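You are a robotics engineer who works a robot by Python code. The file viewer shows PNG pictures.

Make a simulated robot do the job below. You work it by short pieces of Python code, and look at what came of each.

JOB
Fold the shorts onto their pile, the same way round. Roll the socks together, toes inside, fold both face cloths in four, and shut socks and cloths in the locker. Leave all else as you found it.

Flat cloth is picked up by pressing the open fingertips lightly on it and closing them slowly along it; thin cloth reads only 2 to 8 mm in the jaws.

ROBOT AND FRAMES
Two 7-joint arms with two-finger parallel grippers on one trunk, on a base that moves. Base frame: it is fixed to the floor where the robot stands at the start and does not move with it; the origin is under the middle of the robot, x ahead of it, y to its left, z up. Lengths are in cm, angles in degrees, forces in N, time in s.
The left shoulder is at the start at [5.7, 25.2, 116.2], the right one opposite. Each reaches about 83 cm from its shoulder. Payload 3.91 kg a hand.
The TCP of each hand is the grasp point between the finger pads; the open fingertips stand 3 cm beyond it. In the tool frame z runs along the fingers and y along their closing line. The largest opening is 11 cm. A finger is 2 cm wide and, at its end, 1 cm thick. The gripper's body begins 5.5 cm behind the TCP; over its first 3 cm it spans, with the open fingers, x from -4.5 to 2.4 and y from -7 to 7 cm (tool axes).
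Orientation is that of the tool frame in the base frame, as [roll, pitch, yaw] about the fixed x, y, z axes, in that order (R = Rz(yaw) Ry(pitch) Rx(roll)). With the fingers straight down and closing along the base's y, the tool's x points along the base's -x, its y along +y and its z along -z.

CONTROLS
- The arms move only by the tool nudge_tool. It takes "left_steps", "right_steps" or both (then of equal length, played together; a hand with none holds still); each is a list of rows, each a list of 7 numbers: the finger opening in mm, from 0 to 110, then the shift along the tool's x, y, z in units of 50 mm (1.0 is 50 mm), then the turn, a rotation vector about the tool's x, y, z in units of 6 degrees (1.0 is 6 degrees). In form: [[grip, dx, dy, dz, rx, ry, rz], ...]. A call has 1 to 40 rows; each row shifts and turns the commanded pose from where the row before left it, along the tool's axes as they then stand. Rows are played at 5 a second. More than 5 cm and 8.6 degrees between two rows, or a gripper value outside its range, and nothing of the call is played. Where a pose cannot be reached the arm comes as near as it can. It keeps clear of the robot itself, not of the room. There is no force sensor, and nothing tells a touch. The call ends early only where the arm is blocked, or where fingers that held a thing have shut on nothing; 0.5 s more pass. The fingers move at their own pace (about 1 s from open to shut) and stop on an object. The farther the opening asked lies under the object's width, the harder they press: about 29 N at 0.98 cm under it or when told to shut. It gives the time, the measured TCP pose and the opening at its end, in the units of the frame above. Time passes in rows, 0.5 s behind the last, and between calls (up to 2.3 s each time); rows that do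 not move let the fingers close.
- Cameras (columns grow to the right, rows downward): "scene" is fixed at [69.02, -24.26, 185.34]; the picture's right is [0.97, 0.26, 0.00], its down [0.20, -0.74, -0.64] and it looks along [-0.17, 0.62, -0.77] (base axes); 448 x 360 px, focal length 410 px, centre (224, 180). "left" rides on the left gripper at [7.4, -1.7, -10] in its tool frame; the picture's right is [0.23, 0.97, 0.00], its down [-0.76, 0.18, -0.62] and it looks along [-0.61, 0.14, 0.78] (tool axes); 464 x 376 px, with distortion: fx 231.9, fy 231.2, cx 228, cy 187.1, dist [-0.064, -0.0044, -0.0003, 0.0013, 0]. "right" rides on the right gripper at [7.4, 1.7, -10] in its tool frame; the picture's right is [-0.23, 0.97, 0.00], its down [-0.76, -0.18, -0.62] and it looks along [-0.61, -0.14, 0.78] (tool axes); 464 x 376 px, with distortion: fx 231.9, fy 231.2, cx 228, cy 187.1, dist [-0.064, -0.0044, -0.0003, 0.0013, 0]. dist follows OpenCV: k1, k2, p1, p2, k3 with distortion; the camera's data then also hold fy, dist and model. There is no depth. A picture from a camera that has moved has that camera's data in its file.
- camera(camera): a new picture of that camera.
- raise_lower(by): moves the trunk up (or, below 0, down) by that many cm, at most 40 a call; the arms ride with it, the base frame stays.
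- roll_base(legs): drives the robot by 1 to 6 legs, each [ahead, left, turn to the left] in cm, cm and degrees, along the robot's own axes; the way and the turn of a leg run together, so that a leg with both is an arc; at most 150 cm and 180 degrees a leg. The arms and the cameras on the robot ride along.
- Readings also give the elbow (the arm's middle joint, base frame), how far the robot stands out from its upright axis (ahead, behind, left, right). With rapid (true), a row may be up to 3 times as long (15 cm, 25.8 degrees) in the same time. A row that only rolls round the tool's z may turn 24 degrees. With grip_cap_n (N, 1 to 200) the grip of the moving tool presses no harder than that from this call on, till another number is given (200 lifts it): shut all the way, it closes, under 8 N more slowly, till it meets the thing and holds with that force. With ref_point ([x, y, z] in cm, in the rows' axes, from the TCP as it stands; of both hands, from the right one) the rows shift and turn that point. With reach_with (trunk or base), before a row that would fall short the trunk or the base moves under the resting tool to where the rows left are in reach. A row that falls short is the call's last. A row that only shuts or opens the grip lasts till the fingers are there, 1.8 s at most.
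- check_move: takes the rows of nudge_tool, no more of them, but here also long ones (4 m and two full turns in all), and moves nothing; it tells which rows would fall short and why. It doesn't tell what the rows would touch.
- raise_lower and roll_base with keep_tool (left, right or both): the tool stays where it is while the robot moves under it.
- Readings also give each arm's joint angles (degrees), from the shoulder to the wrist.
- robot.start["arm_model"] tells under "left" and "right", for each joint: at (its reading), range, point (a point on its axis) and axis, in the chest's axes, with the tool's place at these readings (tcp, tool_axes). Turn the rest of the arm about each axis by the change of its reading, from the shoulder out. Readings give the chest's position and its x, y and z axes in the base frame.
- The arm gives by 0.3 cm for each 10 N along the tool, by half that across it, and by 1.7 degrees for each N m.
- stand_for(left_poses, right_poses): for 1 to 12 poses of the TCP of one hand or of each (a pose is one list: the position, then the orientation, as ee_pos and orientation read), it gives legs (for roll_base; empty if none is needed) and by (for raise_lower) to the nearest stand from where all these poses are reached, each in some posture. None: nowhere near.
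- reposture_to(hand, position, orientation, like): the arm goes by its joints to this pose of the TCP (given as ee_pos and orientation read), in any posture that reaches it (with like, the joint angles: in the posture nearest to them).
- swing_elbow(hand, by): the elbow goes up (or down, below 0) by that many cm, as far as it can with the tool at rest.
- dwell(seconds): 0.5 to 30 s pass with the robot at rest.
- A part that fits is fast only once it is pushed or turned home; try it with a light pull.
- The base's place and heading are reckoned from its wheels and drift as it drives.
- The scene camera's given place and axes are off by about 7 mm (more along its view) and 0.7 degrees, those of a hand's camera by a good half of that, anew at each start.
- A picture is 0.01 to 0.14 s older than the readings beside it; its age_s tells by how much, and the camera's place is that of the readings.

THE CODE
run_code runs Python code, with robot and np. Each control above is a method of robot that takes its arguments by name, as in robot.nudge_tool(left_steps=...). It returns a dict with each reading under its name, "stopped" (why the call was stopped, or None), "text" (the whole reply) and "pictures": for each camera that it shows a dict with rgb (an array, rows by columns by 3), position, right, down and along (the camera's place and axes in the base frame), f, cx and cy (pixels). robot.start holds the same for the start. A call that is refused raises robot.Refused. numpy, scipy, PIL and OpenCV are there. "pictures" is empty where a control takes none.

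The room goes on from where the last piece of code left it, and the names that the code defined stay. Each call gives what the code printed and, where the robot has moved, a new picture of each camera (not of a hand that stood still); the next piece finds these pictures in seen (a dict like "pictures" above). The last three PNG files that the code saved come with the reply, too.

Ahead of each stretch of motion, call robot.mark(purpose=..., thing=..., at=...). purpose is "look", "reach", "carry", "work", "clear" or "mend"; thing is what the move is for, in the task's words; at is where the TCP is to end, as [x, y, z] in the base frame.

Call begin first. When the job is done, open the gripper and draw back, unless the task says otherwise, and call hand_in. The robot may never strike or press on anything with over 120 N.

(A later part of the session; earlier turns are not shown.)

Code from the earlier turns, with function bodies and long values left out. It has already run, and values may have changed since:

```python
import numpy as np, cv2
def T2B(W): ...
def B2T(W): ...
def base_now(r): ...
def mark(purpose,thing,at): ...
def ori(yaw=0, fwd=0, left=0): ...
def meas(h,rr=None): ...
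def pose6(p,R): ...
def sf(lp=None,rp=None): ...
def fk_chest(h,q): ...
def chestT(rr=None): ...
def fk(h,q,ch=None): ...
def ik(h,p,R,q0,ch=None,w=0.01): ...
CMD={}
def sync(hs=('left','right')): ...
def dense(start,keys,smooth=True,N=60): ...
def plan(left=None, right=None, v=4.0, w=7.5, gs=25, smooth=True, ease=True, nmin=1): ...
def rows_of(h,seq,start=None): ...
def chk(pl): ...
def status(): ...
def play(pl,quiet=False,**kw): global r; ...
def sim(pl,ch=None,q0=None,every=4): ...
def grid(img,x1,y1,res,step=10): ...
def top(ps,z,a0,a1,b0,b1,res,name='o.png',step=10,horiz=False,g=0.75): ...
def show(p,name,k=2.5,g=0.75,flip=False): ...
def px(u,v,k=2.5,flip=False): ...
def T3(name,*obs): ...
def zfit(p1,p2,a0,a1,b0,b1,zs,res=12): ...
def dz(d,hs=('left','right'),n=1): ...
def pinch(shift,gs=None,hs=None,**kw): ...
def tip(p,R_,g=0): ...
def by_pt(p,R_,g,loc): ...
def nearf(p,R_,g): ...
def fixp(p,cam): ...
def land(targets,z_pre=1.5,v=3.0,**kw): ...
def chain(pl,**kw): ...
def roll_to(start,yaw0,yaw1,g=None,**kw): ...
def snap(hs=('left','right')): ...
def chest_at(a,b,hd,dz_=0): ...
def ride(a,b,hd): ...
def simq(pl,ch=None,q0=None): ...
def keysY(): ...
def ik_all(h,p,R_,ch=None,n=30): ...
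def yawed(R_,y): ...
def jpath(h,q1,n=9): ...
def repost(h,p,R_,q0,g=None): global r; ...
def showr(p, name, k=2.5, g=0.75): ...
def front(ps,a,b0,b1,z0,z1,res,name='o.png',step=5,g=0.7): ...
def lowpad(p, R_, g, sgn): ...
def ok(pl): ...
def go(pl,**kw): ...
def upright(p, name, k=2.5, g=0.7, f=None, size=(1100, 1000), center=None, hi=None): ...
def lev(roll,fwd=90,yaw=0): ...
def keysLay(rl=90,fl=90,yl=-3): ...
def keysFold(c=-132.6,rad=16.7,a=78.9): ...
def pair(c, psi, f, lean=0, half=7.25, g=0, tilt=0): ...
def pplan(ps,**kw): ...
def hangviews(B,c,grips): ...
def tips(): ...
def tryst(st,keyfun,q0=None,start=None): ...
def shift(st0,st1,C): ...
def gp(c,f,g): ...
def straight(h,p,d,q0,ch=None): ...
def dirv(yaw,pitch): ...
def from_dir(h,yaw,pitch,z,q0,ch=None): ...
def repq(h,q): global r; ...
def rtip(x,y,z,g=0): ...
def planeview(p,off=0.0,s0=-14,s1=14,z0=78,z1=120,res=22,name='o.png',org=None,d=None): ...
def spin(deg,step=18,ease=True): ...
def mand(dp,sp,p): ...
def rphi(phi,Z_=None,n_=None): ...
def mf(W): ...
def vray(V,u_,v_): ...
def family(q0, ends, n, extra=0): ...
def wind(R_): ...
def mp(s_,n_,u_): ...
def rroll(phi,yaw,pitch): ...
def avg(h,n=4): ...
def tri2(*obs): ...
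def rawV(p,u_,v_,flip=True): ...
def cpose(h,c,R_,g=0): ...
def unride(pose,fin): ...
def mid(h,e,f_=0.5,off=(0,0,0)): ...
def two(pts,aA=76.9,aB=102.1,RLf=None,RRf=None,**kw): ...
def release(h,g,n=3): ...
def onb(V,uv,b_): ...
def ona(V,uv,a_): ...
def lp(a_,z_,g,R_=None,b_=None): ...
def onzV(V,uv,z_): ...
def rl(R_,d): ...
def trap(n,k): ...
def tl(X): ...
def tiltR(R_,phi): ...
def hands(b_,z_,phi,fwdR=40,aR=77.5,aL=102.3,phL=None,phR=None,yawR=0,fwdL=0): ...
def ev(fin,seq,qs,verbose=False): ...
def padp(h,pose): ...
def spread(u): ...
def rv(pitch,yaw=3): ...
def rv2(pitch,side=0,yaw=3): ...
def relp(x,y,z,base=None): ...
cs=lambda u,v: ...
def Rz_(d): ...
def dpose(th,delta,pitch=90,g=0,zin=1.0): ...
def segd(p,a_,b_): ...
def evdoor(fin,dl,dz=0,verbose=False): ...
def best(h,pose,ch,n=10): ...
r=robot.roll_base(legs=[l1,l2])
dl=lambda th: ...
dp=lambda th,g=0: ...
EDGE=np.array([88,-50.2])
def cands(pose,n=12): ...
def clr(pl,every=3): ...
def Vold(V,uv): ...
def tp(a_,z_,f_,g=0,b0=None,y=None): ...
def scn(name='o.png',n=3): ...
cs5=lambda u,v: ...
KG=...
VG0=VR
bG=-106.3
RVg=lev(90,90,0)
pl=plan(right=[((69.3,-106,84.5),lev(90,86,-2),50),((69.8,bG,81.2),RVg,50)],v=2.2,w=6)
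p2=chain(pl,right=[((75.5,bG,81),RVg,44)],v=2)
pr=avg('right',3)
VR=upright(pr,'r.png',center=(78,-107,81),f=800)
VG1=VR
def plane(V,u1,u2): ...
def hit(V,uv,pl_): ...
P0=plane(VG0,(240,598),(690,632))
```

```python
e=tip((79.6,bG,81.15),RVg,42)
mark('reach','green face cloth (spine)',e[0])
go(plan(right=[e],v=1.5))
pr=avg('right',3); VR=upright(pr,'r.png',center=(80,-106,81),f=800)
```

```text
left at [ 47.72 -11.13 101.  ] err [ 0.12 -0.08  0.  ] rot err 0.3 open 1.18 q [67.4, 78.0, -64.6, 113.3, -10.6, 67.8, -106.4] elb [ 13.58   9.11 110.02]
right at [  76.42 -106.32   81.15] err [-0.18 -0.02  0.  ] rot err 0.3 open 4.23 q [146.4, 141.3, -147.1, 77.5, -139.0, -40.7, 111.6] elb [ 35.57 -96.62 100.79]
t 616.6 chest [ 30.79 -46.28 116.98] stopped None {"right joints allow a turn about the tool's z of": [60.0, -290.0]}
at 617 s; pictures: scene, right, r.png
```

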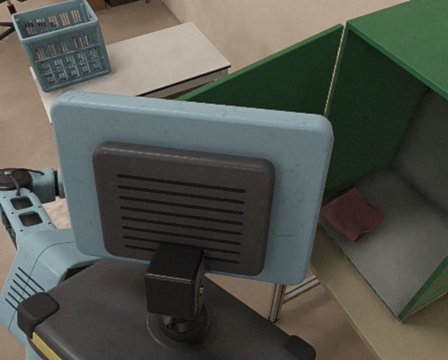

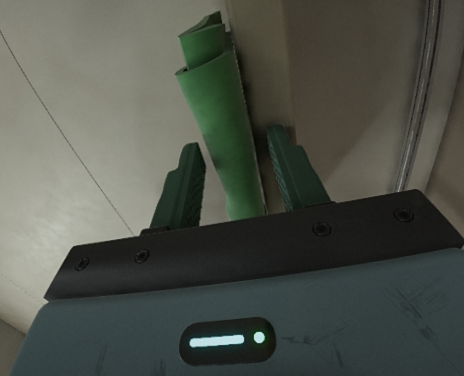

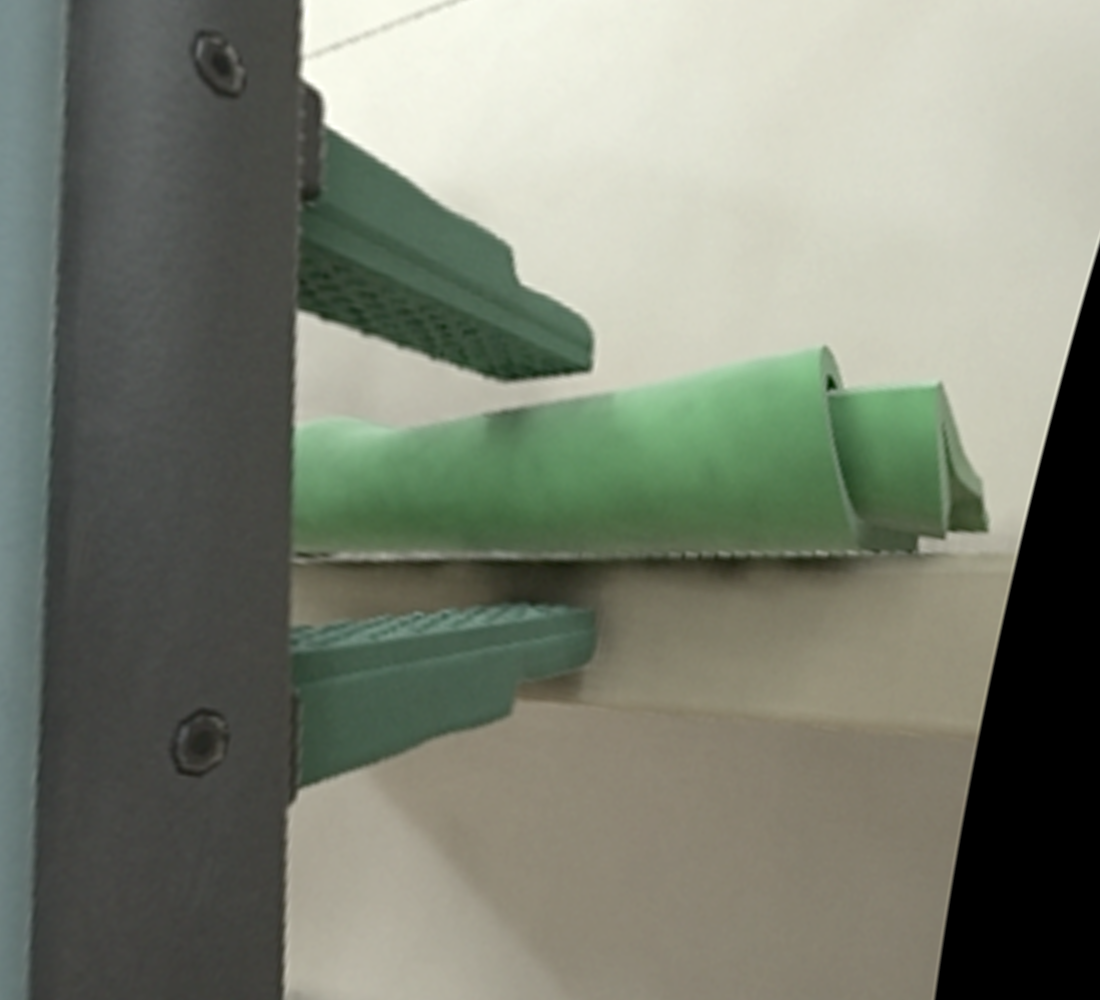

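```python
p,R_,g=CMD['right']
pl={'right':[(p+[da,0,dz],R_,gg) for da,dz,gg in [(0.3,0,38),(0.45,-0.05,30),(0.45,-0.12,22),(0.45,-0.2,15),(0.45,-0.28,8),(0.45,-0.33,0),(0.45,-0.33,0)]]}
play(pl)
pr=avg('right',3); VR=upright(pr,'r.png',center=(80,-106,81),f=800)
bQ=-37.2; yQ=2
KB=[tip((80.6,bG+0.5,85.5),lev(90,80,0),0),tip((82,-101,93.5),lev(90,62,0),0),((82.5,-84,100.5),lev(90,42,3),0),((79.5,-67,102),lev(90,26,8),0),((76.5,-52,101.5),lev(90,18,8),0),((78,-39.5,100.5),lev(90,26,4),0),((87,-37.5,98.5),lev(90,55,yQ),0),tip((102,bQ+0.3,95.3),lev(90,86,yQ),0)]
pl=plan(right=KB,v=3.3,w=6.8); chk(pl); clr(pl,3)
```

```text
left at [ 47.72 -11.13 101.  ] err [ 0.12 -0.08  0.  ] rot err 0.3 open 1.18 q [67.3, 77.9, -64.7, 113.1, -10.6, 67.8, -106.5] elb [ 13.62   9.03 110.1 ]
right at [  76.44 -106.38   80.5 ] err [-0.61 -0.08 -0.32] rot err 1.1 open 1.01 q [147.3, 141.4, -147.5, 76.4, -140.6, -40.2, 112.6] elb [ 35.77 -96.51 100.51]
t 618.4 chest [ 30.74 -46.32 117.05] stopped None {"right joints allow a turn about the tool's z of": [60.0, -290.0]}
34 rows: right hand would fall short: row 21, 22, 23, 24, 25, 31, 32, 33, 34 (row 21: joint 6, 7 at its end (1 is at the shoulder); short by 1.8 cm and 1.0 degrees; another posture of the arm reaches the last pose; with reach_with the robot looks for a place from which the rows are in reach)
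0 [  77.2 -106.2   82.5] [ 144.  141. -144.   82. -140.  -35.  113.] e 0.0 elb [ 35. -97. 102.] fore 63.5 hand 57.1 cam 67.8
3 [  78.6 -103.6   91.8] [ 121.  139. -122.  106. -133.   -5.  118.] e 0.0 elb [  33. -100.  112.] fore 59.9 hand 54.2 cam 64.8
6 [ 80.7 -96.1  97.5] [ 109.  135. -104.  122. -126.   22.  126.] e 0.0 elb [  36. -101.  117.] fore 51.6 hand 46.5 cam 57.0
9 [ 82.4 -86.8 100.1] [ 107.  125.  -92.  131. -123.   45.  135.] e 0.0 elb [  42. -101.  118.] fore 41.8 hand 37.0 cam 47.4
12 [ 81.7 -77.  101.4] [ 107.  111.  -83.  137. -117.   66.  145.] e 0.0 elb [  50. -101.  118.] fore 32.7 hand 27.6 cam 38.1
15 [ 79.6 -67.4 102. ] [ 109.   92.  -78.  140. -109.   83.  157.] e 0.0 elb [ 60. -97. 117.] fore 24.9 hand 19.2 cam 29.5
18 [ 77.2 -57.8 101.8] [  87.   67.  -52.  138. -109.  103.  170.] e 0.1 elb [ 70. -89. 111.] fore 19.5 hand 13.2 cam 22.3
21 [ 76.6 -48.  101.3] [  84.   45.  -49.  129. -118.  113.  170.] e 1.2 elb [ 74. -78. 105.] fore 16.6 hand 11.6 cam 16.8
24 [ 78.3 -39.2 100.4] [  85.   30.  -55.  118. -137.  113.  170.] e 1.6 elb [ 74. -69. 103.] fore 16.0 hand 14.7 cam 15.5
27 [ 84.8 -37.7  99. ] [  85.   28.  -63.  113. -162.  110.  170.] e 0.1 elb [ 74. -68. 102.] fore 15.9 hand 12.9 cam 12.1
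30 [ 92.4 -37.2  97.2] [  96.   32.  -78.  100. -162.   91.  170.] e 1.6 elb [ 76. -69. 107.] fore 11.2 hand 12.7 cam 6.7
33 [ 99.  -37.   95.5] [ 103.   30.  -90.   86. -162.   77.  170.] e 2.8 elb [ 77. -68. 111.] fore 7.1 hand 12.6 cam 4.5
at 618 s; pictures: scene, right, left, r.png
```

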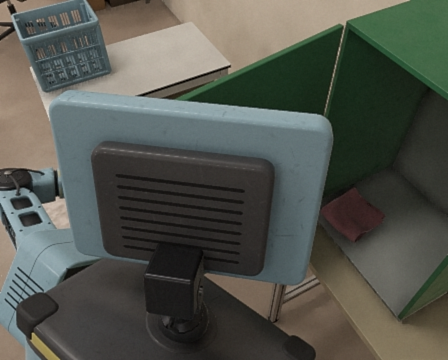

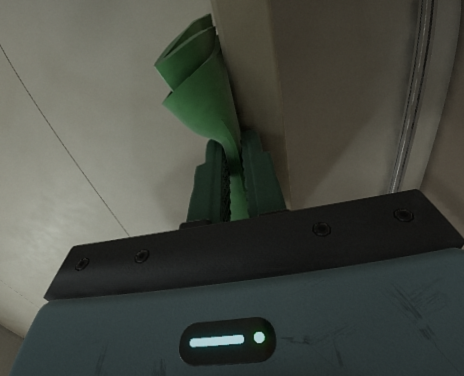

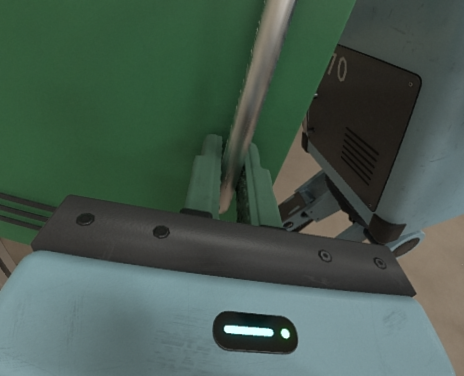

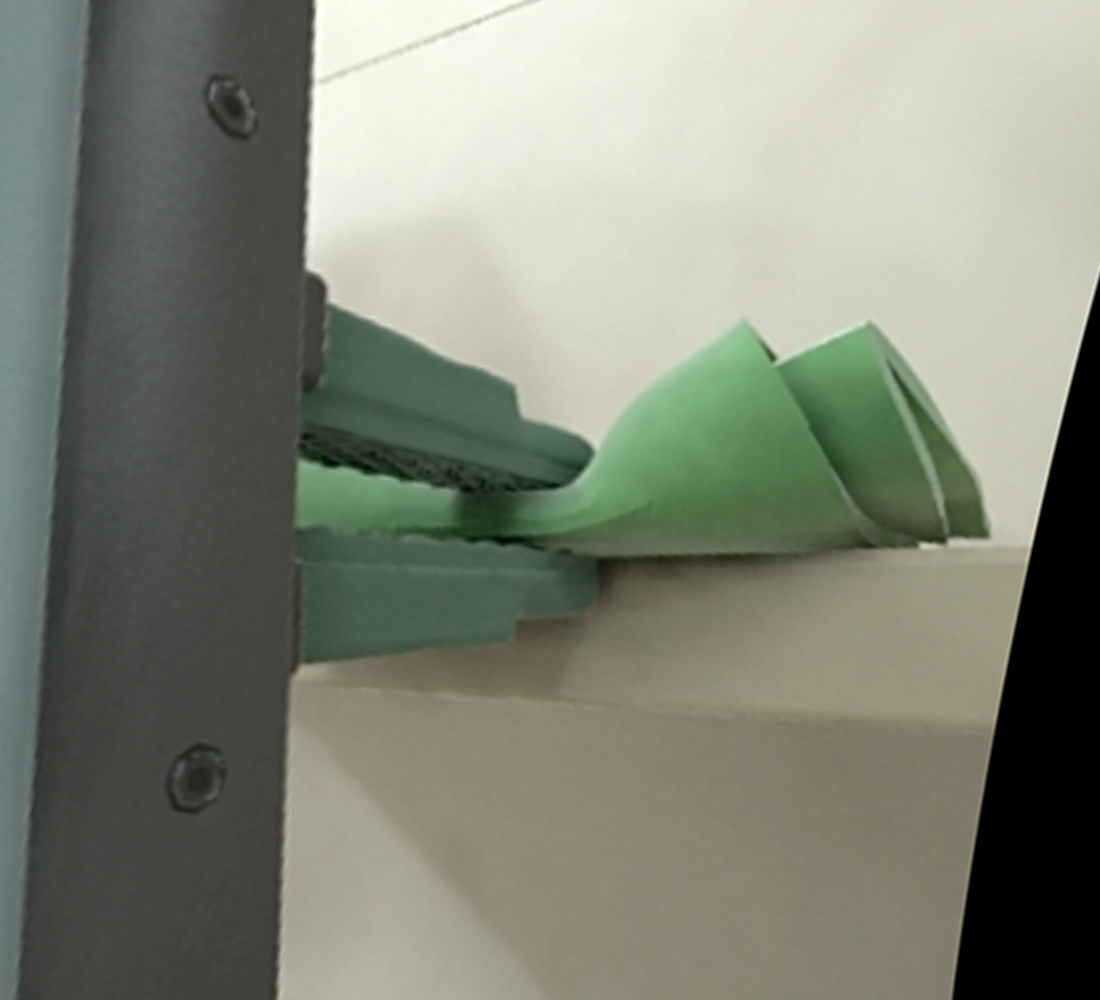

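```python
pM,_=meas('right')
KB=[(pM+[-0.6,0,0.5],RVg,0),tip((79.6,bG+1,86),lev(90,84,4),0),tip((82,-100,94),lev(90,72,16),0),((83,-85,99.5),lev(90,52,18),0),((80,-67,101.5),lev(90,29,14),0),((76.5,-52,101.5),lev(90,18,10),0),((78,-39.5,100.5),lev(90,26,5),0),((87,-36.5,98.5),lev(90,55,yQ),0)]
pl=plan(right=KB[:1],v=1); pl=chain(pl,right=KB[1:],v=3.3,w=6.8)
p2=chain(pl,right=[tip((102,bQ+0.8,95.3),lev(90,86,yQ),0)],v=3,w=7); chk(p2); clr(p2,3)
```

```text
38 rows: right hand would fall short: row 24, 25, 26, 27, 34, 35, 36, 37, 38 (row 24: joint 6, 7 at its end (1 is at the shoulder); short by 1.8 cm and 1.0 degrees; another posture of the arm reaches the last pose; with reach_with the robot looks for a place from which the rows are in reach)
0 [  76.4 -106.3   80.9] [ 149.  144. -145.   77. -145.  -39.  115.] e 0.0 elb [ 35. -96. 100.] fore 63.9 hand 57.3 cam 68.1
3 [  76.5 -105.7   85.7] [ 136.  141. -138.   88. -144.  -32.  119.] e 0.0 elb [ 34. -98. 105.] fore 64.3 hand 56.6 cam 67.9
6 [  78.9 -101.7   94.1] [ 109.  134. -120.  102. -145.  -25.  132.] e 0.0 elb [  36. -101.  117.] fore 62.0 hand 52.3 cam 64.4
9 [ 81.7 -93.3  97.9] [  92.  130. -101.  117. -143.   -6.  140.] e 0.0 elb [  40. -101.  123.] fore 53.0 hand 43.6 cam 55.6
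12 [ 83.  -84.   99.7] [  77.  126.  -80.  129. -133.   14.  144.] e 0.0 elb [  45. -100.  127.] fore 42.7 hand 34.1 cam 45.8
15 [ 81.6 -74.5 101. ] [  70.  116.  -58.  139. -119.   43.  147.] e 0.0 elb [ 51. -99. 126.] fore 32.8 hand 25.1 cam 36.4
18 [ 79.6 -65.1 101.5] [  72.   89.  -43.  140. -111.   81.  155.] e 0.0 elb [ 61. -96. 116.] fore 24.0 hand 17.1 cam 27.5
21 [ 76.9 -55.8 101.5] [  83.   62.  -48.  137. -111.  107.  169.] e 0.0 elb [ 71. -86. 109.] fore 19.0 hand 12.4 cam 20.8
24 [ 76.8 -46.1 101.3] [  85.   42.  -51.  127. -120.  113.  170.] e 1.1 elb [ 74. -76. 105.] fore 16.5 hand 11.9 cam 16.0
27 [ 78.8 -38.6 100.2] [  85.   29.  -57.  118. -141.  113.  170.] e 1.3 elb [ 74. -69. 103.] fore 16.3 hand 14.8 cam 15.5
30 [ 85.6 -36.6  98.8] [  87.   27.  -66.  110. -162.  107.  170.] e 0.4 elb [ 74. -67. 103.] fore 15.3 hand 13.8 cam 12.0
33 [ 90.6 -36.5  97.6] [  94.   31.  -75.  102. -162.   95.  170.] e 1.3 elb [ 75. -68. 106.] fore 12.4 hand 13.5 cam 8.4
36 [ 97.8 -36.5  95.8] [ 102.   30.  -88.   88. -162.   79.  170.] e 2.6 elb [ 76. -68. 110.] fore 8.0 hand 13.1 cam 4.8
37 [ 99.  -36.5  95.5] [ 104.   29.  -90.   85. -162.   77.  170.] e 2.8 elb [ 76. -67. 111.] fore 7.3 hand 13.1 cam 5.0
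at 618 s; pictures: scene
```

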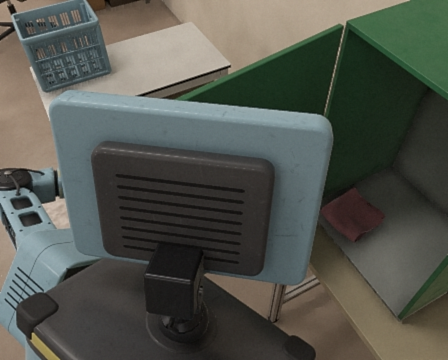

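```python
for yy in (-12,-20):
    KB=[(pM+[-0.6,0,0.5],RVg,0),tip((79.6,bG+0.5,86),lev(90,84,yy*0.3),0),tip((82,-102,94),lev(90,70,yy),0),((83,-87,99),lev(90,50,yy),0),((80,-68,101.5),lev(90,29,4),0),((76.5,-52,101.5),lev(90,18,10),0),((78,-39.5,100.5),lev(90,26,5),0),((87,-36.5,98.5),lev(90,55,yQ),0)]
    pl=plan(right=KB[:1],v=1); pl=chain(pl,right=KB[1:],v=3.3,w=6.8)
    p2=chain(pl,right=[tip((102,bQ+0.8,95.3),lev(90,86,yQ),0)],v=3,w=7); print(yy); chk(p2); clr(p2,3)
```

```text
-12
38 rows: every row is in reach
0 [  76.4 -106.3   80.9] [ 149.  144. -145.   77. -145.  -39.  115.] e 0.0 elb [ 35. -96. 100.] fore 63.9 hand 57.3 cam 68.1
3 [  76.5 -105.7   85.8] [ 139.  145. -137.   93. -134.  -25.  107.] e 0.0 elb [ 32. -97. 103.] fore 62.4 hand 56.7 cam 67.2
6 [  78.9 -102.1   94.4] [ 100.  132. -118.  117.  -49.  -29.   51.] e 0.0 elb [  37. -101.  120.] fore 55.5 hand 52.7 cam 61.9
9 [ 82.  -93.7  97.8] [ 67. 127. -87. 130.  -7. -35.  33.] e 0.0 elb [ 46. -99. 129.] fore 45.7 hand 43.8 cam 52.7
12 [ 82.9 -84.2  99.5] [ 47. 127. -57. 137.  25. -39.  20.] e 0.0 elb [ 51. -96. 133.] fore 36.8 hand 34.4 cam 43.6
15 [ 81.4 -74.8 101.1] [ 31. 132. -32. 141.  50. -38.  11.] e 0.0 elb [ 55. -91. 138.] fore 30.0 hand 25.5 cam 35.7
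18 [ 79.4 -65.3 101.5] [ 15. 141.  -9. 141.  71. -35.   6.] e 0.0 elb [ 60. -84. 141.] fore 23.4 hand 17.4 cam 27.8
21 [ 76.9 -55.9 101.5] [  1. 145.  15. 137.  88. -42.   5.] e 0.0 elb [ 64. -78. 140.] fore 19.0 hand 12.5 cam 21.1
24 [ 76.8 -46.2 101.3] [-22. 145.  44. 128.  87. -60.  13.] e 0.0 elb [ 71. -74. 134.] fore 17.9 hand 11.9 cam 16.1
27 [ 78.8 -38.6 100.2] [-64. 145.  88. 119.  60. -96.  14.] e 0.5 elb [ 77. -70. 117.] fore 15.8 hand 14.8 cam 15.5
30 [ 85.6 -36.6  98.8] [-64. 145.  79. 115.  37. -90.  16.] e 1.7 elb [ 77. -70. 117.] fore 14.6 hand 13.8 cam 12.0
33 [ 90.6 -36.5  97.6] [-64. 145.  71. 110.  22. -85.  19.] e 2.1 elb [ 77. -70. 116.] fore 13.0 hand 12.6 cam 8.4
36 [ 97.8 -36.5  95.8] [-64. 145.  61. 100.   3. -77.  27.] e 3.7 elb [ 77. -70. 116.] fore 9.3 hand 9.6 cam 4.8
37 [ 99.  -36.5  95.5] [-64. 145.  60.  98.  -0. -75.  29.] e 4.1 elb [ 77. -70. 116.] fore 8.6 hand 8.8 cam 5.0
-20
38 rows: every row is in reach
0 [  76.4 -106.3   80.9] [ 149.  144. -145.   77. -145.  -39.  115.] e 0.0 elb [ 35. -96. 100.] fore 63.9 hand 57.3 cam 68.1
3 [  76.5 -105.6   85.7] [ 138.  145. -137.   94. -126.  -24.   99.] e 0.0 elb [ 32. -97. 104.] fore 61.7 hand 56.6 cam 66.8
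6 [  79.  -101.9   94.2] [ 101.  131. -118.  120.  -35.  -37.   40.] e 0.0 elb [  38. -101.  119.] fore 53.1 hand 52.0 cam 60.5
9 [ 82.  -93.7  97.7] [ 79. 124. -91. 132.   6. -46.  20.] e 0.0 elb [  45. -100.  126.] fore 43.5 hand 42.9 cam 51.4
12 [ 82.9 -84.2  99.5] [ 73. 117. -70. 137.  36. -57.   4.] e 0.0 elb [  49. -100.  125.] fore 35.2 hand 34.0 cam 42.7
15 [ 81.4 -74.8 101.1] [ 72. 107. -55. 141.  57. -68. -11.] e 0.0 elb [ 54. -99. 123.] fore 29.4 hand 25.4 cam 35.5
18 [ 79.4 -65.3 101.5] [ 77.  86. -47. 141.  67. -88. -16.] e 0.0 elb [ 63. -96. 115.] fore 23.4 hand 17.4 cam 27.8
21 [ 76.9 -55.9 101.5] [  86.   62.  -51.  137.   69. -107.   -8.] e 0.0 elb [ 71. -86. 109.] fore 19.0 hand 12.5 cam 21.0
24 [ 76.8 -46.2 101.3] [  93.   43.  -60.  127.   63. -113.   -1.] e 0.0 elb [ 75. -76. 108.] fore 17.2 hand 11.9 cam 16.1
27 [ 78.8 -38.6 100.2] [  97.   31.  -70.  118.   48. -112.    4.] e 0.0 elb [ 76. -68. 108.] fore 16.0 hand 14.8 cam 15.5
30 [ 85.6 -36.6  98.8] [  98.   30.  -81.  110.   25. -104.    4.] e 0.0 elb [ 76. -67. 108.] fore 14.8 hand 13.8 cam 12.0
33 [ 90.6 -36.5  97.6] [ 98.  30. -87. 104.  11. -96.   5.] e 0.0 elb [ 76. -68. 108.] fore 13.4 hand 13.6 cam 8.4
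36 [ 97.8 -36.5  95.8] [ 96.  28. -95.  88. -10. -85.  14.] e 0.0 elb [ 76. -67. 106.] fore 10.5 hand 13.3 cam 4.8
37 [ 99.  -36.5  95.5] [ 96.  27. -96.  84. -13. -84.  16.] e 0.0 elb [ 75. -66. 106.] fore 9.9 hand 13.3 cam 5.0
at 618 s; pictures: scene
```

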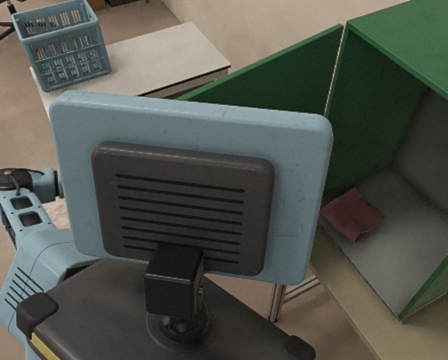

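```python
mark('carry','green face cloth',(91,bQ,84.6))
go(pl)
pr=avg('right',3); VR=upright(pr,'r.png',center=CMD['right'][0]+[8,3,-8],f=600,g=0.6); scn()
```

```text
left at [ 47.73 -11.12 101.  ] err [ 0.13 -0.07  0.  ] rot err 0.3 open 1.18 q [67.2, 77.9, -64.8, 113.0, -10.7, 67.9, -106.6] elb [ 13.63   9.04 110.21]
right at [ 87.03 -36.53  98.47] err [ 0.03 -0.03 -0.03] rot err 0.5 open 0.87 q [108.8, 30.2, -95.5, 108.7, 29.8, -97.1, 12.8] elb [ 76.78 -67.37 113.2 ]
t 625.9 chest [ 30.75 -46.32 117.13] stopped None {"right joints allow a turn about the tool's z of": [230.0, -220.0]}
at 628 s; pictures: scene, right, left, r.png, o.png
```

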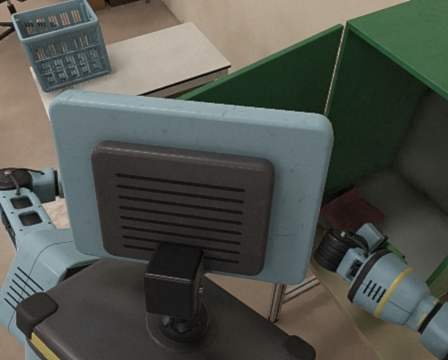

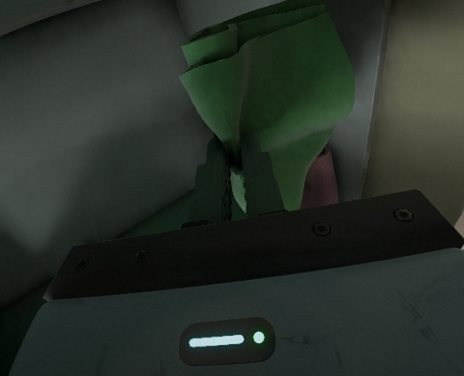

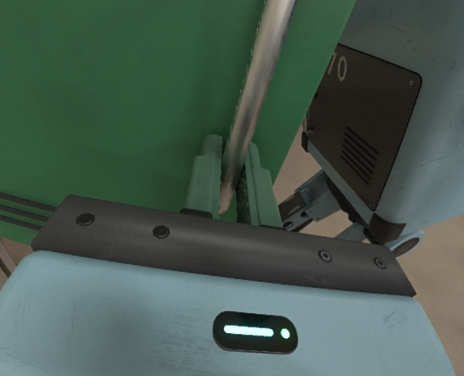

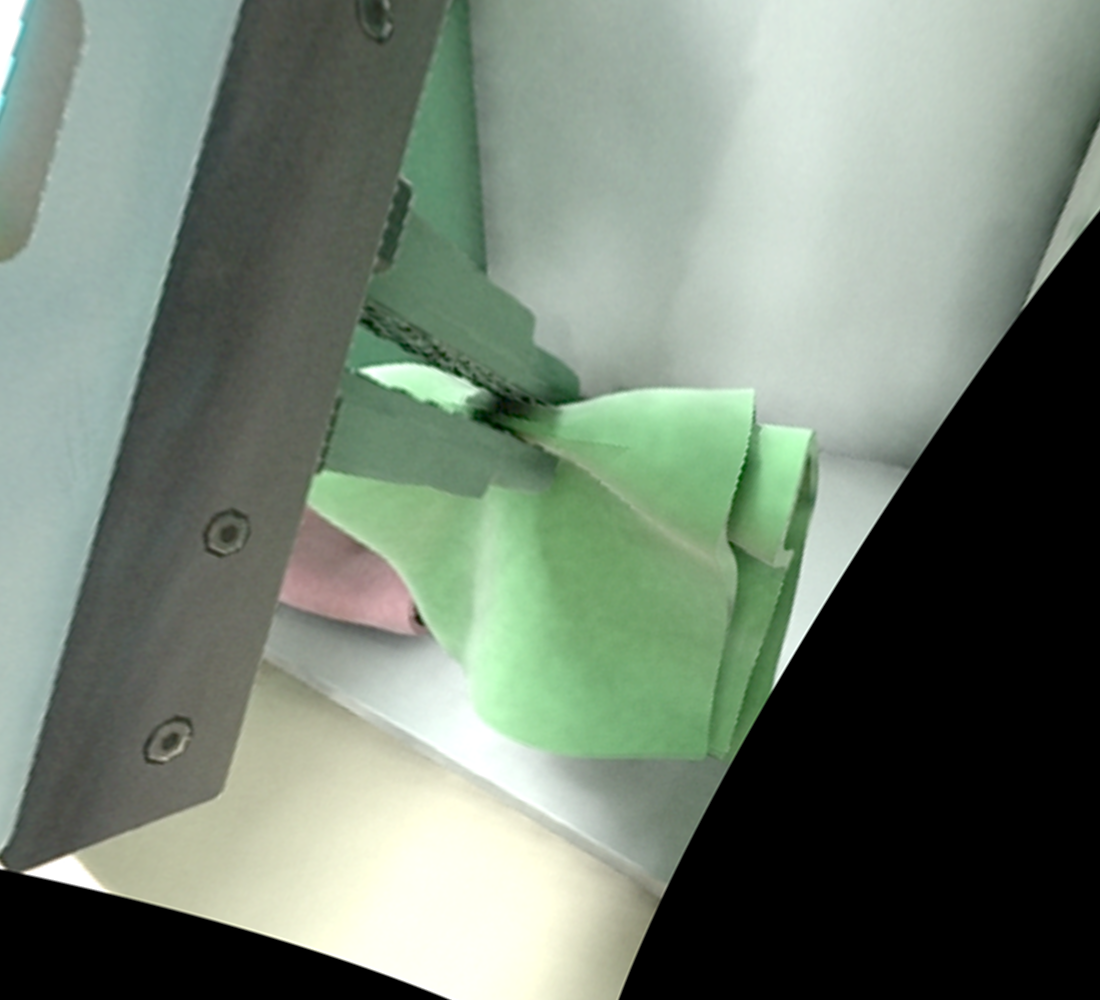

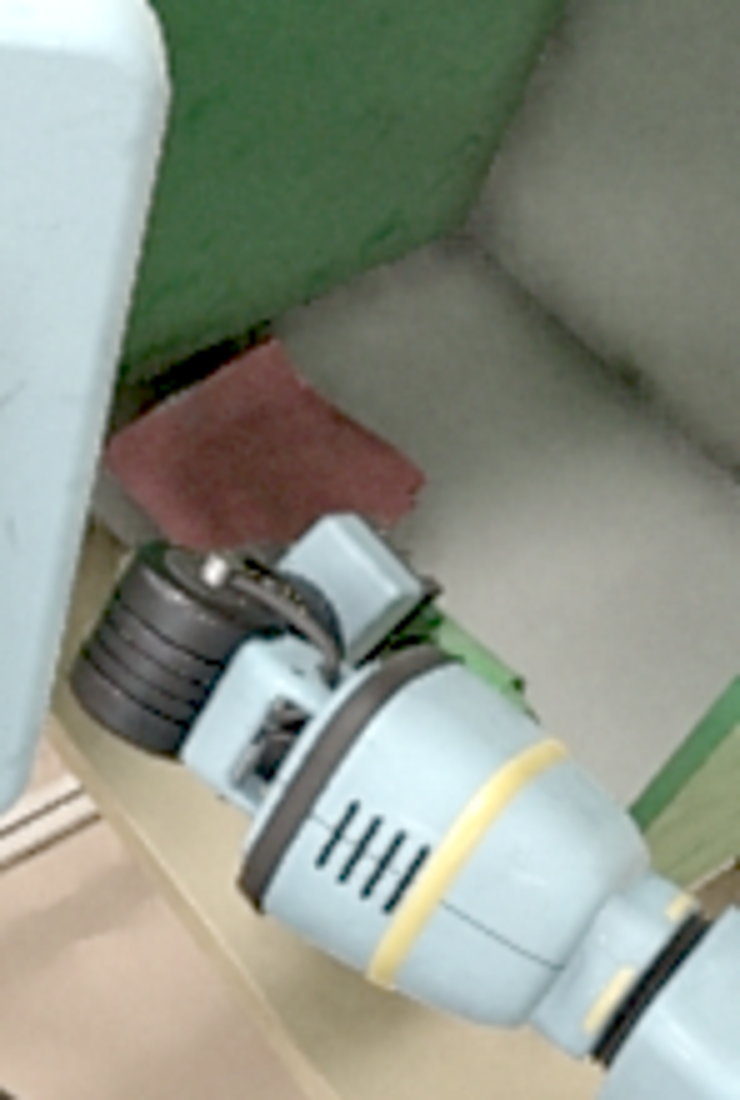

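```python
def clr2(pl,q=None,every=2):
    q=np.array(r['right_joint angles'] if q is None else q,float)
    for i,(p,R_,g) in enumerate(pl['right']):
        q,e_,er=ik('right',p,R_,q); pts=fk('right',q)[2]
        if i%every==0 or i==len(pl['right'])-1: print(i,p.round(1),np.round(q),'e %.1f'%e_,'elb',pts[3].round(),'fore %.1f elbow %.1f j7 %.1f cam b %.1f'%(segd(EDGE,pts[4],pts[5]),segd(EDGE,pts[3],pts[4]),np.linalg.norm(pts[6][:2]-EDGE),(p+R_.apply([10,1.7,-10]))[1]))
def tq(a_,z_,f_,b_,g=0,y=0): return tip((a_,b_,z_),lev(90,f_,y),g)
K2=[tq(97,96,70,-35.6),tq(103.6,95,87,-35.2),tq(104.3,93.1,88,-35.2),tq(101.3,91.7,87,-35.6),tq(97.6,90.3,84,-36.2)]
K3=[tq(95.2,87.5,74,-36.6),tq(93.6,84.7,62,-36.9),tq(92.7,82.8,53,-37)]
pl=plan(right=K2,v=2,w=6.5); p2=chain(pl,right=K3,v=1.5,w=6); chk(p2); clr2(p2)
print('right wall, back corner',onb(VR,(1030,295),-49.5),ona(VR,(1030,295),123.5))
```

```text
20 rows: every row is in reach
0 [ 88.  -36.4  98.3] [109.  30. -97. 107.  27. -97.  13.] e 0.0 elb [ 77. -67. 113.] fore 12.1 elbow 12.7 j7 17.7 cam b -46.6
2 [ 91.8 -35.8  97.6] [ 108.   28. -100.  100.   19.  -93.   15.] e 0.0 elb [ 77. -66. 112.] fore 10.8 elbow 11.6 j7 16.5 cam b -45.9
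4 [ 95.6 -35.5  96.7] [ 107.   26. -104.   91.    9.  -89.   17.] e 0.0 elb [ 76. -65. 111.] fore 9.5 elbow 10.6 j7 15.6 cam b -45.5
6 [ 99.5 -35.2  95.8] [ 105.   23. -108.   81.   -0.  -84.   22.] e 0.0 elb [ 76. -63. 110.] fore 8.2 elbow 9.5 j7 15.1 cam b -45.2
8 [101.1 -35.2  92.8] [ 101.   19. -111.   71.   -6.  -82.   27.] e 0.0 elb [ 75. -62. 108.] fore 8.0 elbow 9.2 j7 15.0 cam b -45.2
10 [ 97.4 -35.7  91.5] [ 100.   21. -111.   80.   -6.  -88.   27.] e 0.0 elb [ 75. -63. 107.] fore 9.6 elbow 10.5 j7 15.0 cam b -45.7
12 [ 94.6 -36.2  90.6] [  99.   22. -111.   86.   -5.  -92.   27.] e 0.0 elb [ 75. -63. 107.] fore 10.9 elbow 11.5 j7 15.6 cam b -46.2
14 [ 93.1 -36.5  89.2] [  99.   23. -109.   89.   -1.  -92.   26.] e 0.0 elb [ 75. -64. 107.] fore 11.5 elbow 12.0 j7 16.0 cam b -46.5
16 [ 91.5 -36.8  87.1] [  98.   25. -106.   92.    8.  -89.   23.] e 0.0 elb [ 75. -65. 107.] fore 11.8 elbow 12.5 j7 16.1 cam b -46.8
18 [ 90.5 -37.   85.1] [  97.   26. -103.   93.   18.  -85.   20.] e 0.0 elb [ 75. -66. 107.] fore 11.5 elbow 12.5 j7 15.8 cam b -47.0
19 [ 90.3 -37.   84.6] [  97.   27. -102.   92.   20.  -84.   19.] e 0.0 elb [ 75. -66. 107.] fore 11.3 elbow 12.5 j7 15.7 cam b -47.0
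right wall, back corner [131.8 -49.5  92.6] [123.5 -48.7  94.3]
at 628 s; pictures: scene
```

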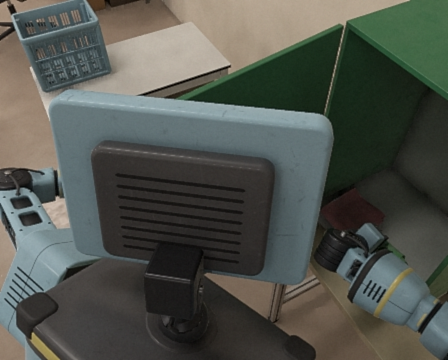

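```python
mark('carry','green face cloth',K3[-1][0])
r=robot.swing_elbow(hand='right',by=-16); status()
pl=plan(right=K2,v=2,w=6.5); p2=chain(pl,right=K3,v=1.5,w=6); chk(p2); clr2(p2,every=3)
```

```text
left at [ 47.73 -11.12 101.  ] err [ 0.13 -0.07  0.  ] rot err 0.3 open 1.18 q [67.3, 78.0, -64.7, 113.2, -10.6, 67.8, -106.4] elb [ 13.61   9.04 110.09]
right at [ 86.95 -36.58  98.52] err [-0.05 -0.08  0.02] rot err 0.2 open 0.87 q [74.8, 21.4, -54.1, 108.9, -0.6, -106.7, -20.8] elb [ 70.93 -65.45  97.31]
t 629.3 chest [ 30.79 -46.28 117.03] stopped None {}
20 rows: every row is in reach
0 [ 88.  -36.4  98.3] [  75.   22.  -55.  107.   -2. -104.  -20.] e 0.0 elb [ 71. -66.  97.] fore 15.2 elbow 15.9 j7 17.7 cam b -46.6
3 [ 93.7 -35.6  97.1] [ 76.  22. -60.  96. -13. -91. -15.] e 0.0 elb [ 71. -66.  98.] fore 13.0 elbow 14.6 j7 16.1 cam b -45.7
6 [ 99.5 -35.2  95.8] [ 78.  21. -64.  81. -27. -78.  -5.] e 0.0 elb [ 72. -65.  98.] fore 10.5 elbow 13.1 j7 15.1 cam b -45.2
9 [ 99.2 -35.5  92.2] [ 75.  20. -68.  76. -35. -76.   3.] e 0.0 elb [ 70. -65.  97.] fore 11.1 elbow 14.0 j7 14.9 cam b -45.5
12 [ 94.6 -36.2  90.6] [ 71.  22. -68.  86. -34. -82.   0.] e 0.0 elb [ 69. -66.  95.] fore 14.0 elbow 16.5 j7 15.6 cam b -46.2
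15 [ 92.2 -36.6  88.1] [ 68.  23. -65.  91. -24. -85.  -4.] e 0.0 elb [ 69. -67.  94.] fore 15.3 elbow 17.6 j7 16.1 cam b -46.6
18 [ 90.5 -37.   85.1] [ 67.  22. -60.  93.  -8. -88. -10.] e 0.0 elb [ 68. -67.  94.] fore 14.9 elbow 17.6 j7 15.8 cam b -47.0
19 [ 90.3 -37.   84.6] [ 67.  22. -59.  93.  -5. -88. -11.] e 0.0 elb [ 68. -67.  94.] fore 14.7 elbow 17.5 j7 15.7 cam b -47.0
at 630 s; pictures: scene
```

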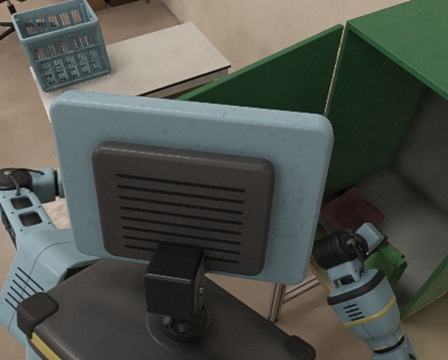

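```python
go(pl)
pr=avg('right',3); VR=upright(pr,'r.png',center=CMD['right'][0]+[8,3,-6],f=600,g=0.6); scn()
```

```text
left at [ 47.73 -11.12 101.01] err [ 0.13 -0.07  0.01] rot err 0.3 open 1.18 q [67.3, 77.9, -64.7, 113.1, -10.7, 67.8, -106.5] elb [ 13.61   9.04 110.09]
right at [ 94.5  -36.24  90.58] err [-0.11 -0.04 -0.03] rot err 0.3 open 0.87 q [69.5, 21.6, -66.4, 85.8, -34.7, -82.0, -0.9] elb [ 68.91 -66.28  94.7 ]
t 632.8 chest [ 30.75 -46.3  117.08] stopped None {"right joints allow a turn about the tool's z of": [200.0, -220.0]}
at 633 s; pictures: scene, right, r.png, o.png
```

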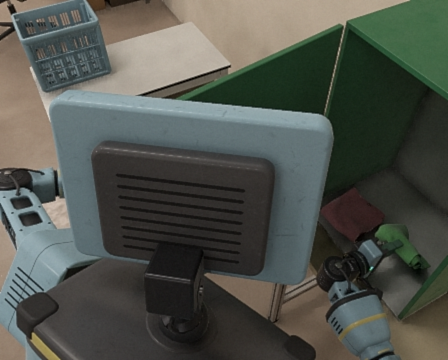

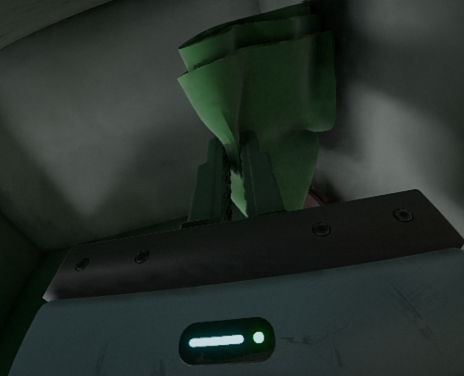

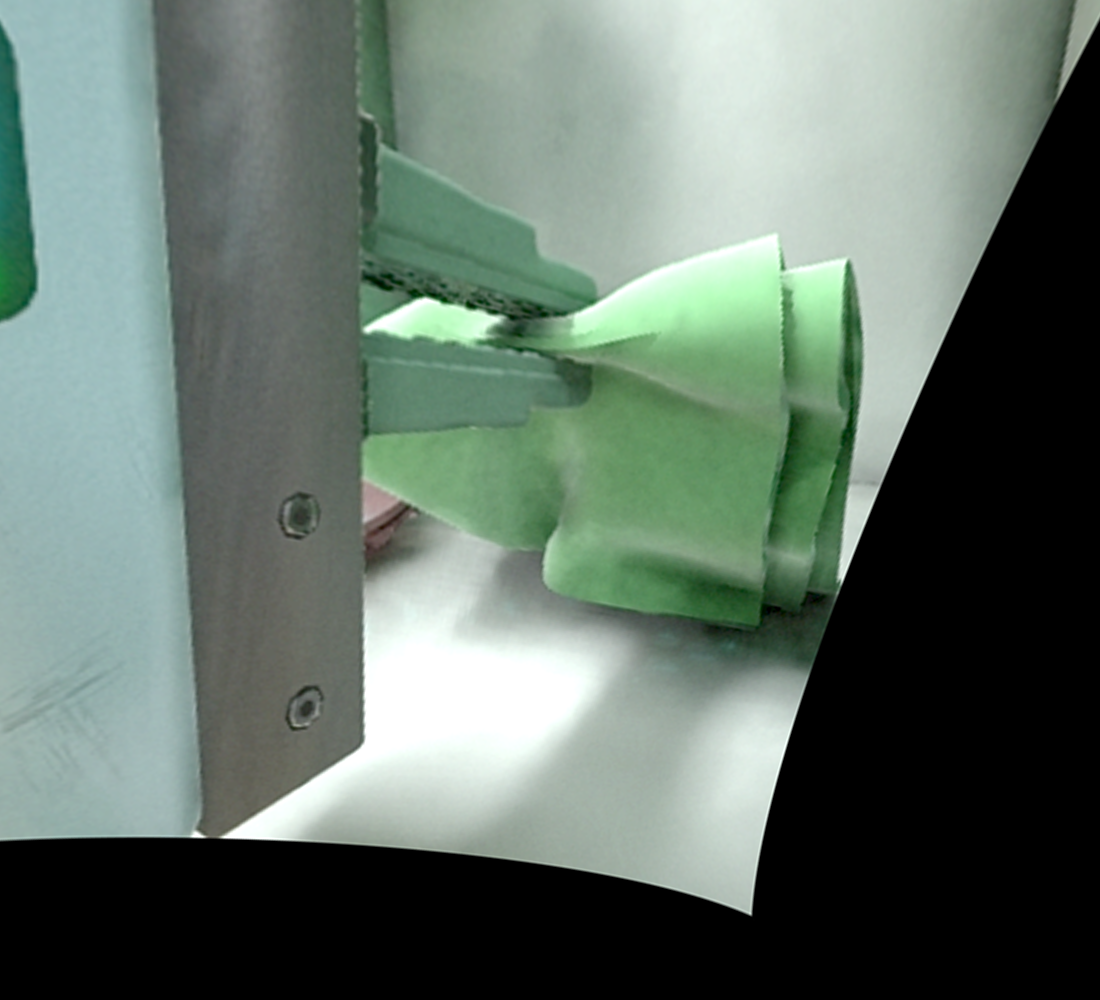

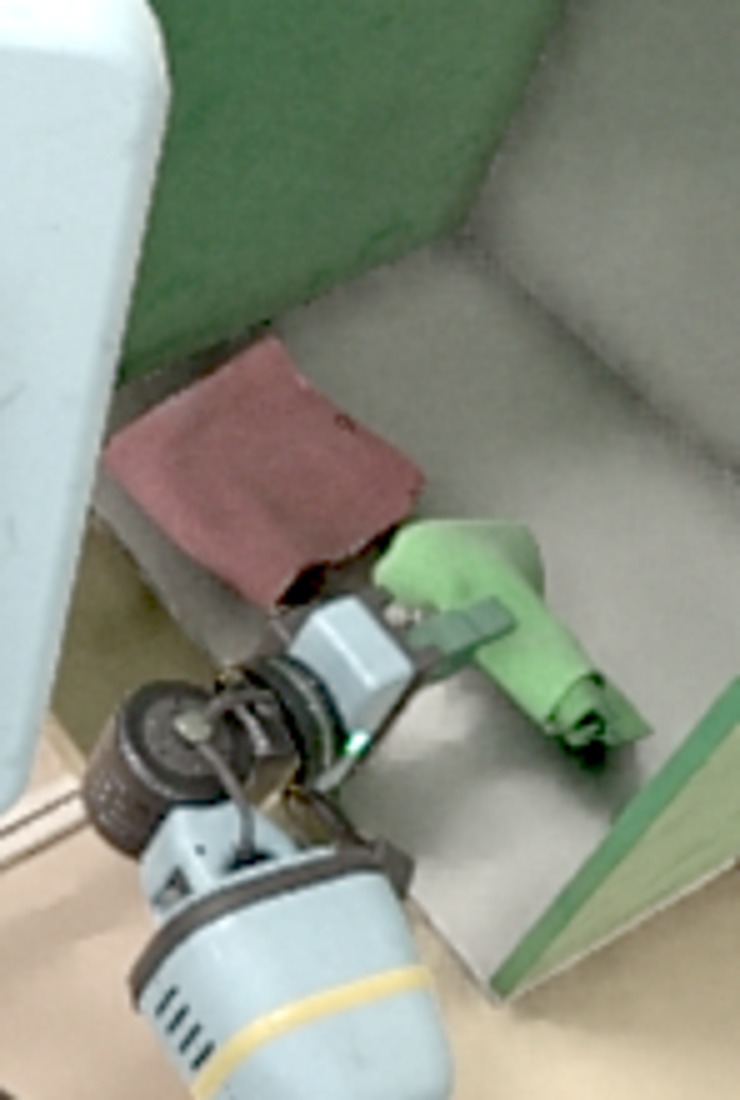

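```python
pl=plan(right=K3,v=1.5,w=6)
go(pl)
pr=avg('right',3); VR=upright(pr,'r.png',center=CMD['right'][0]+[8,3,-3],f=600,g=0.6); scn()
```

```text
left at [ 47.73 -11.12 101.01] err [ 0.13 -0.07  0.01] rot err 0.3 open 1.18 q [67.3, 78.0, -64.7, 113.2, -10.6, 67.8, -106.4] elb [ 13.54   9.1  110.1 ]
right at [ 90.22 -37.05  84.61] err [-0.09 -0.05  0.  ] rot err 0.1 open 0.84 q [65.9, 21.7, -57.9, 92.8, -6.2, -88.1, -12.4] elb [ 67.94 -67.04  93.5 ]
t 634.8 chest [ 30.79 -46.28 117.02] stopped None {"right joints allow a turn about the tool's z of": [180.0, -220.0]}
at 635 s; pictures: scene, right, r.png, o.png
```

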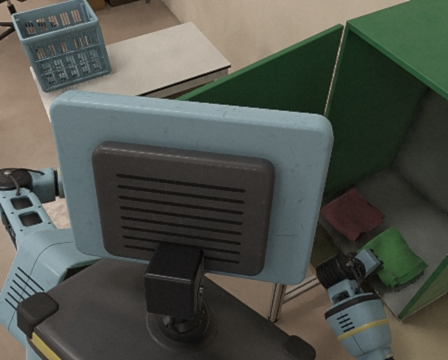

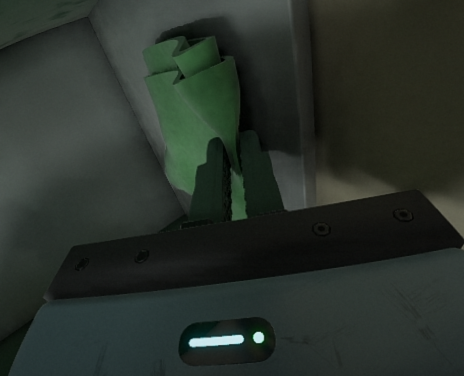

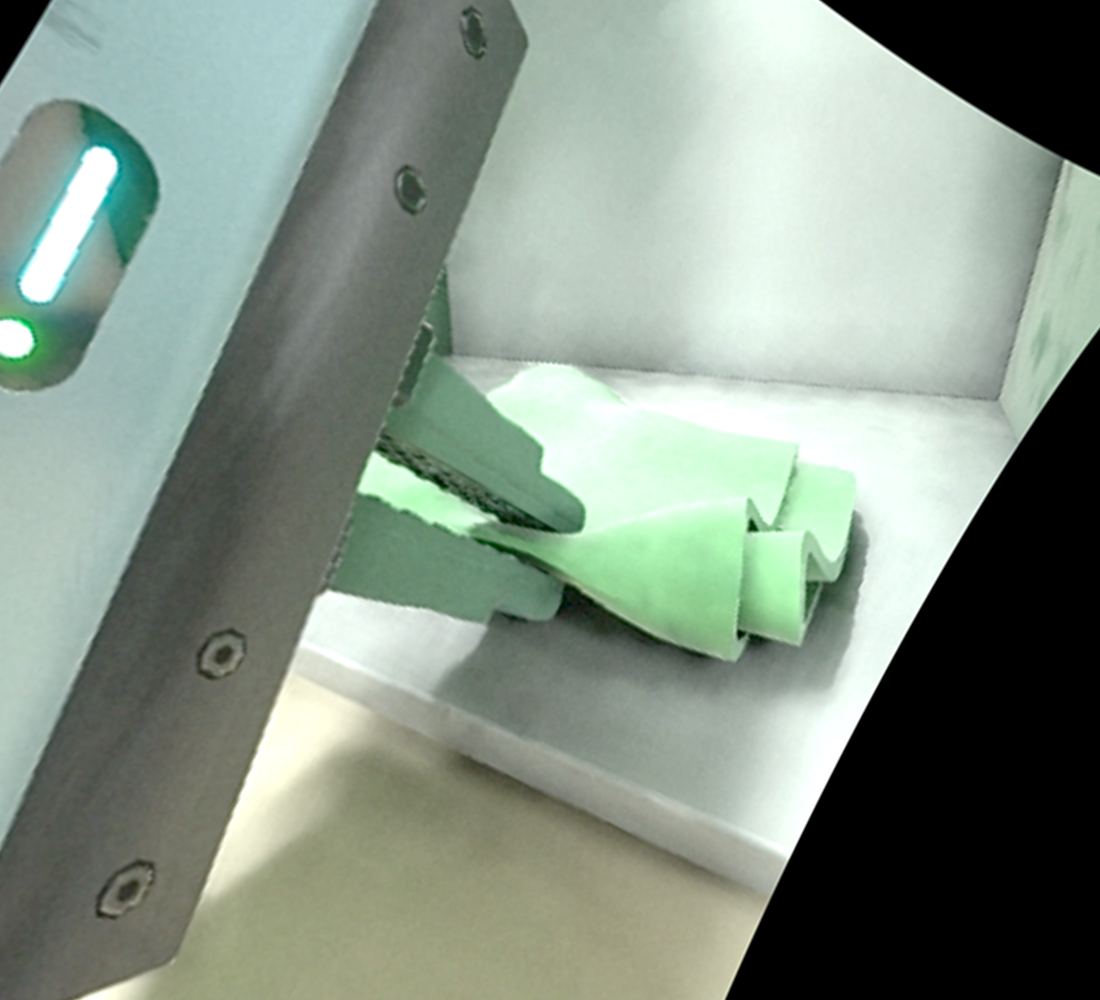

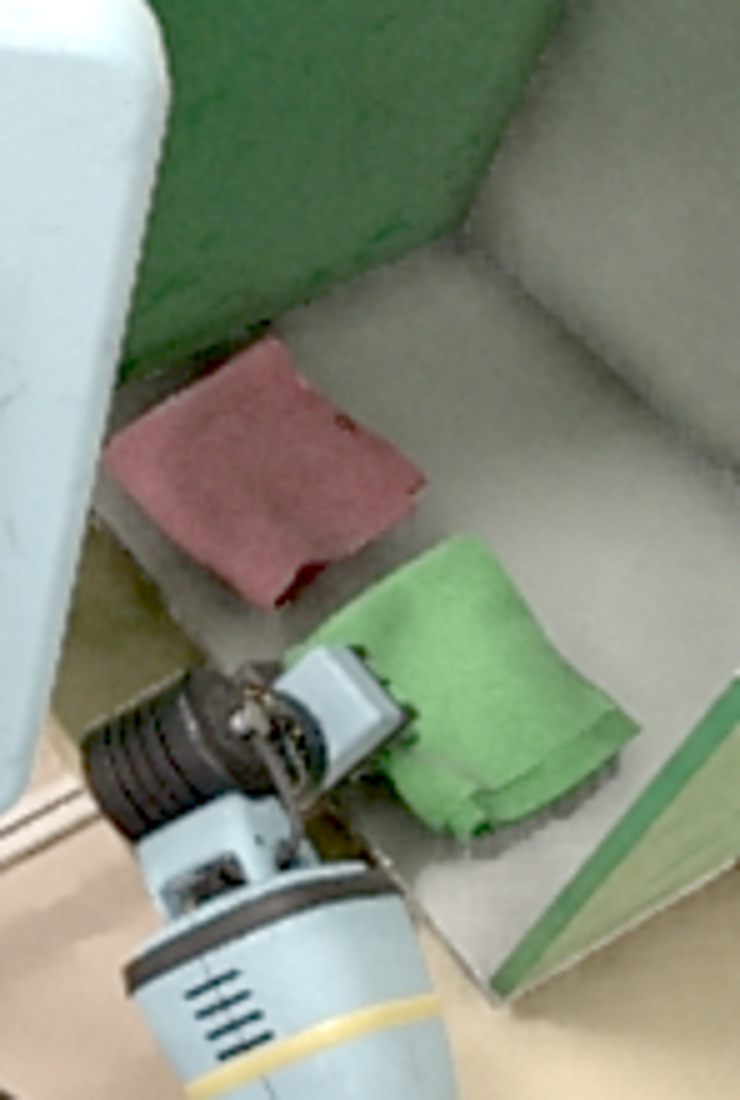

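```python
rel=release('right',36,3); p,R_,_=rel[-1]
pl={'right':rel}
pl=chain(pl,right=[(p+R_.apply([0,0,-2.0])+[-0.6,0,-0.4],R_,38),(p+R_.apply([0,0,-4.5])+[-1,0,0],R_,40),((79.5,-41,94),lev(90,46,6),46)],v=2.4,w=6)
mark('clear','green face cloth (in the locker)',pl['right'][-1][0])
go(pl)
pr=avg('right',6); VR=upright(pr,'r.png',center=(98,-31,82),f=1100,g=0.6); scn()
```

```text
left at [ 47.72 -11.13 101.01] err [ 0.12 -0.08  0.01] rot err 0.2 open 1.18 q [67.3, 78.0, -64.7, 113.2, -10.6, 67.8, -106.5] elb [ 13.64   9.05 110.09]
right at [ 79.42 -41.07  93.96] err [-0.08 -0.07 -0.04] rot err 0.3 open 4.56 q [64.7, 27.2, -53.2, 124.9, 4.8, -112.4, -18.8] elb [ 68.38 -70.33  93.98]
t 637.5 chest [ 30.78 -46.27 117.02] stopped None {"right joints allow a turn about the tool's z of": [150.0, -220.0]}
at 637 s; pictures: scene, right, left, r.png, o.png
```

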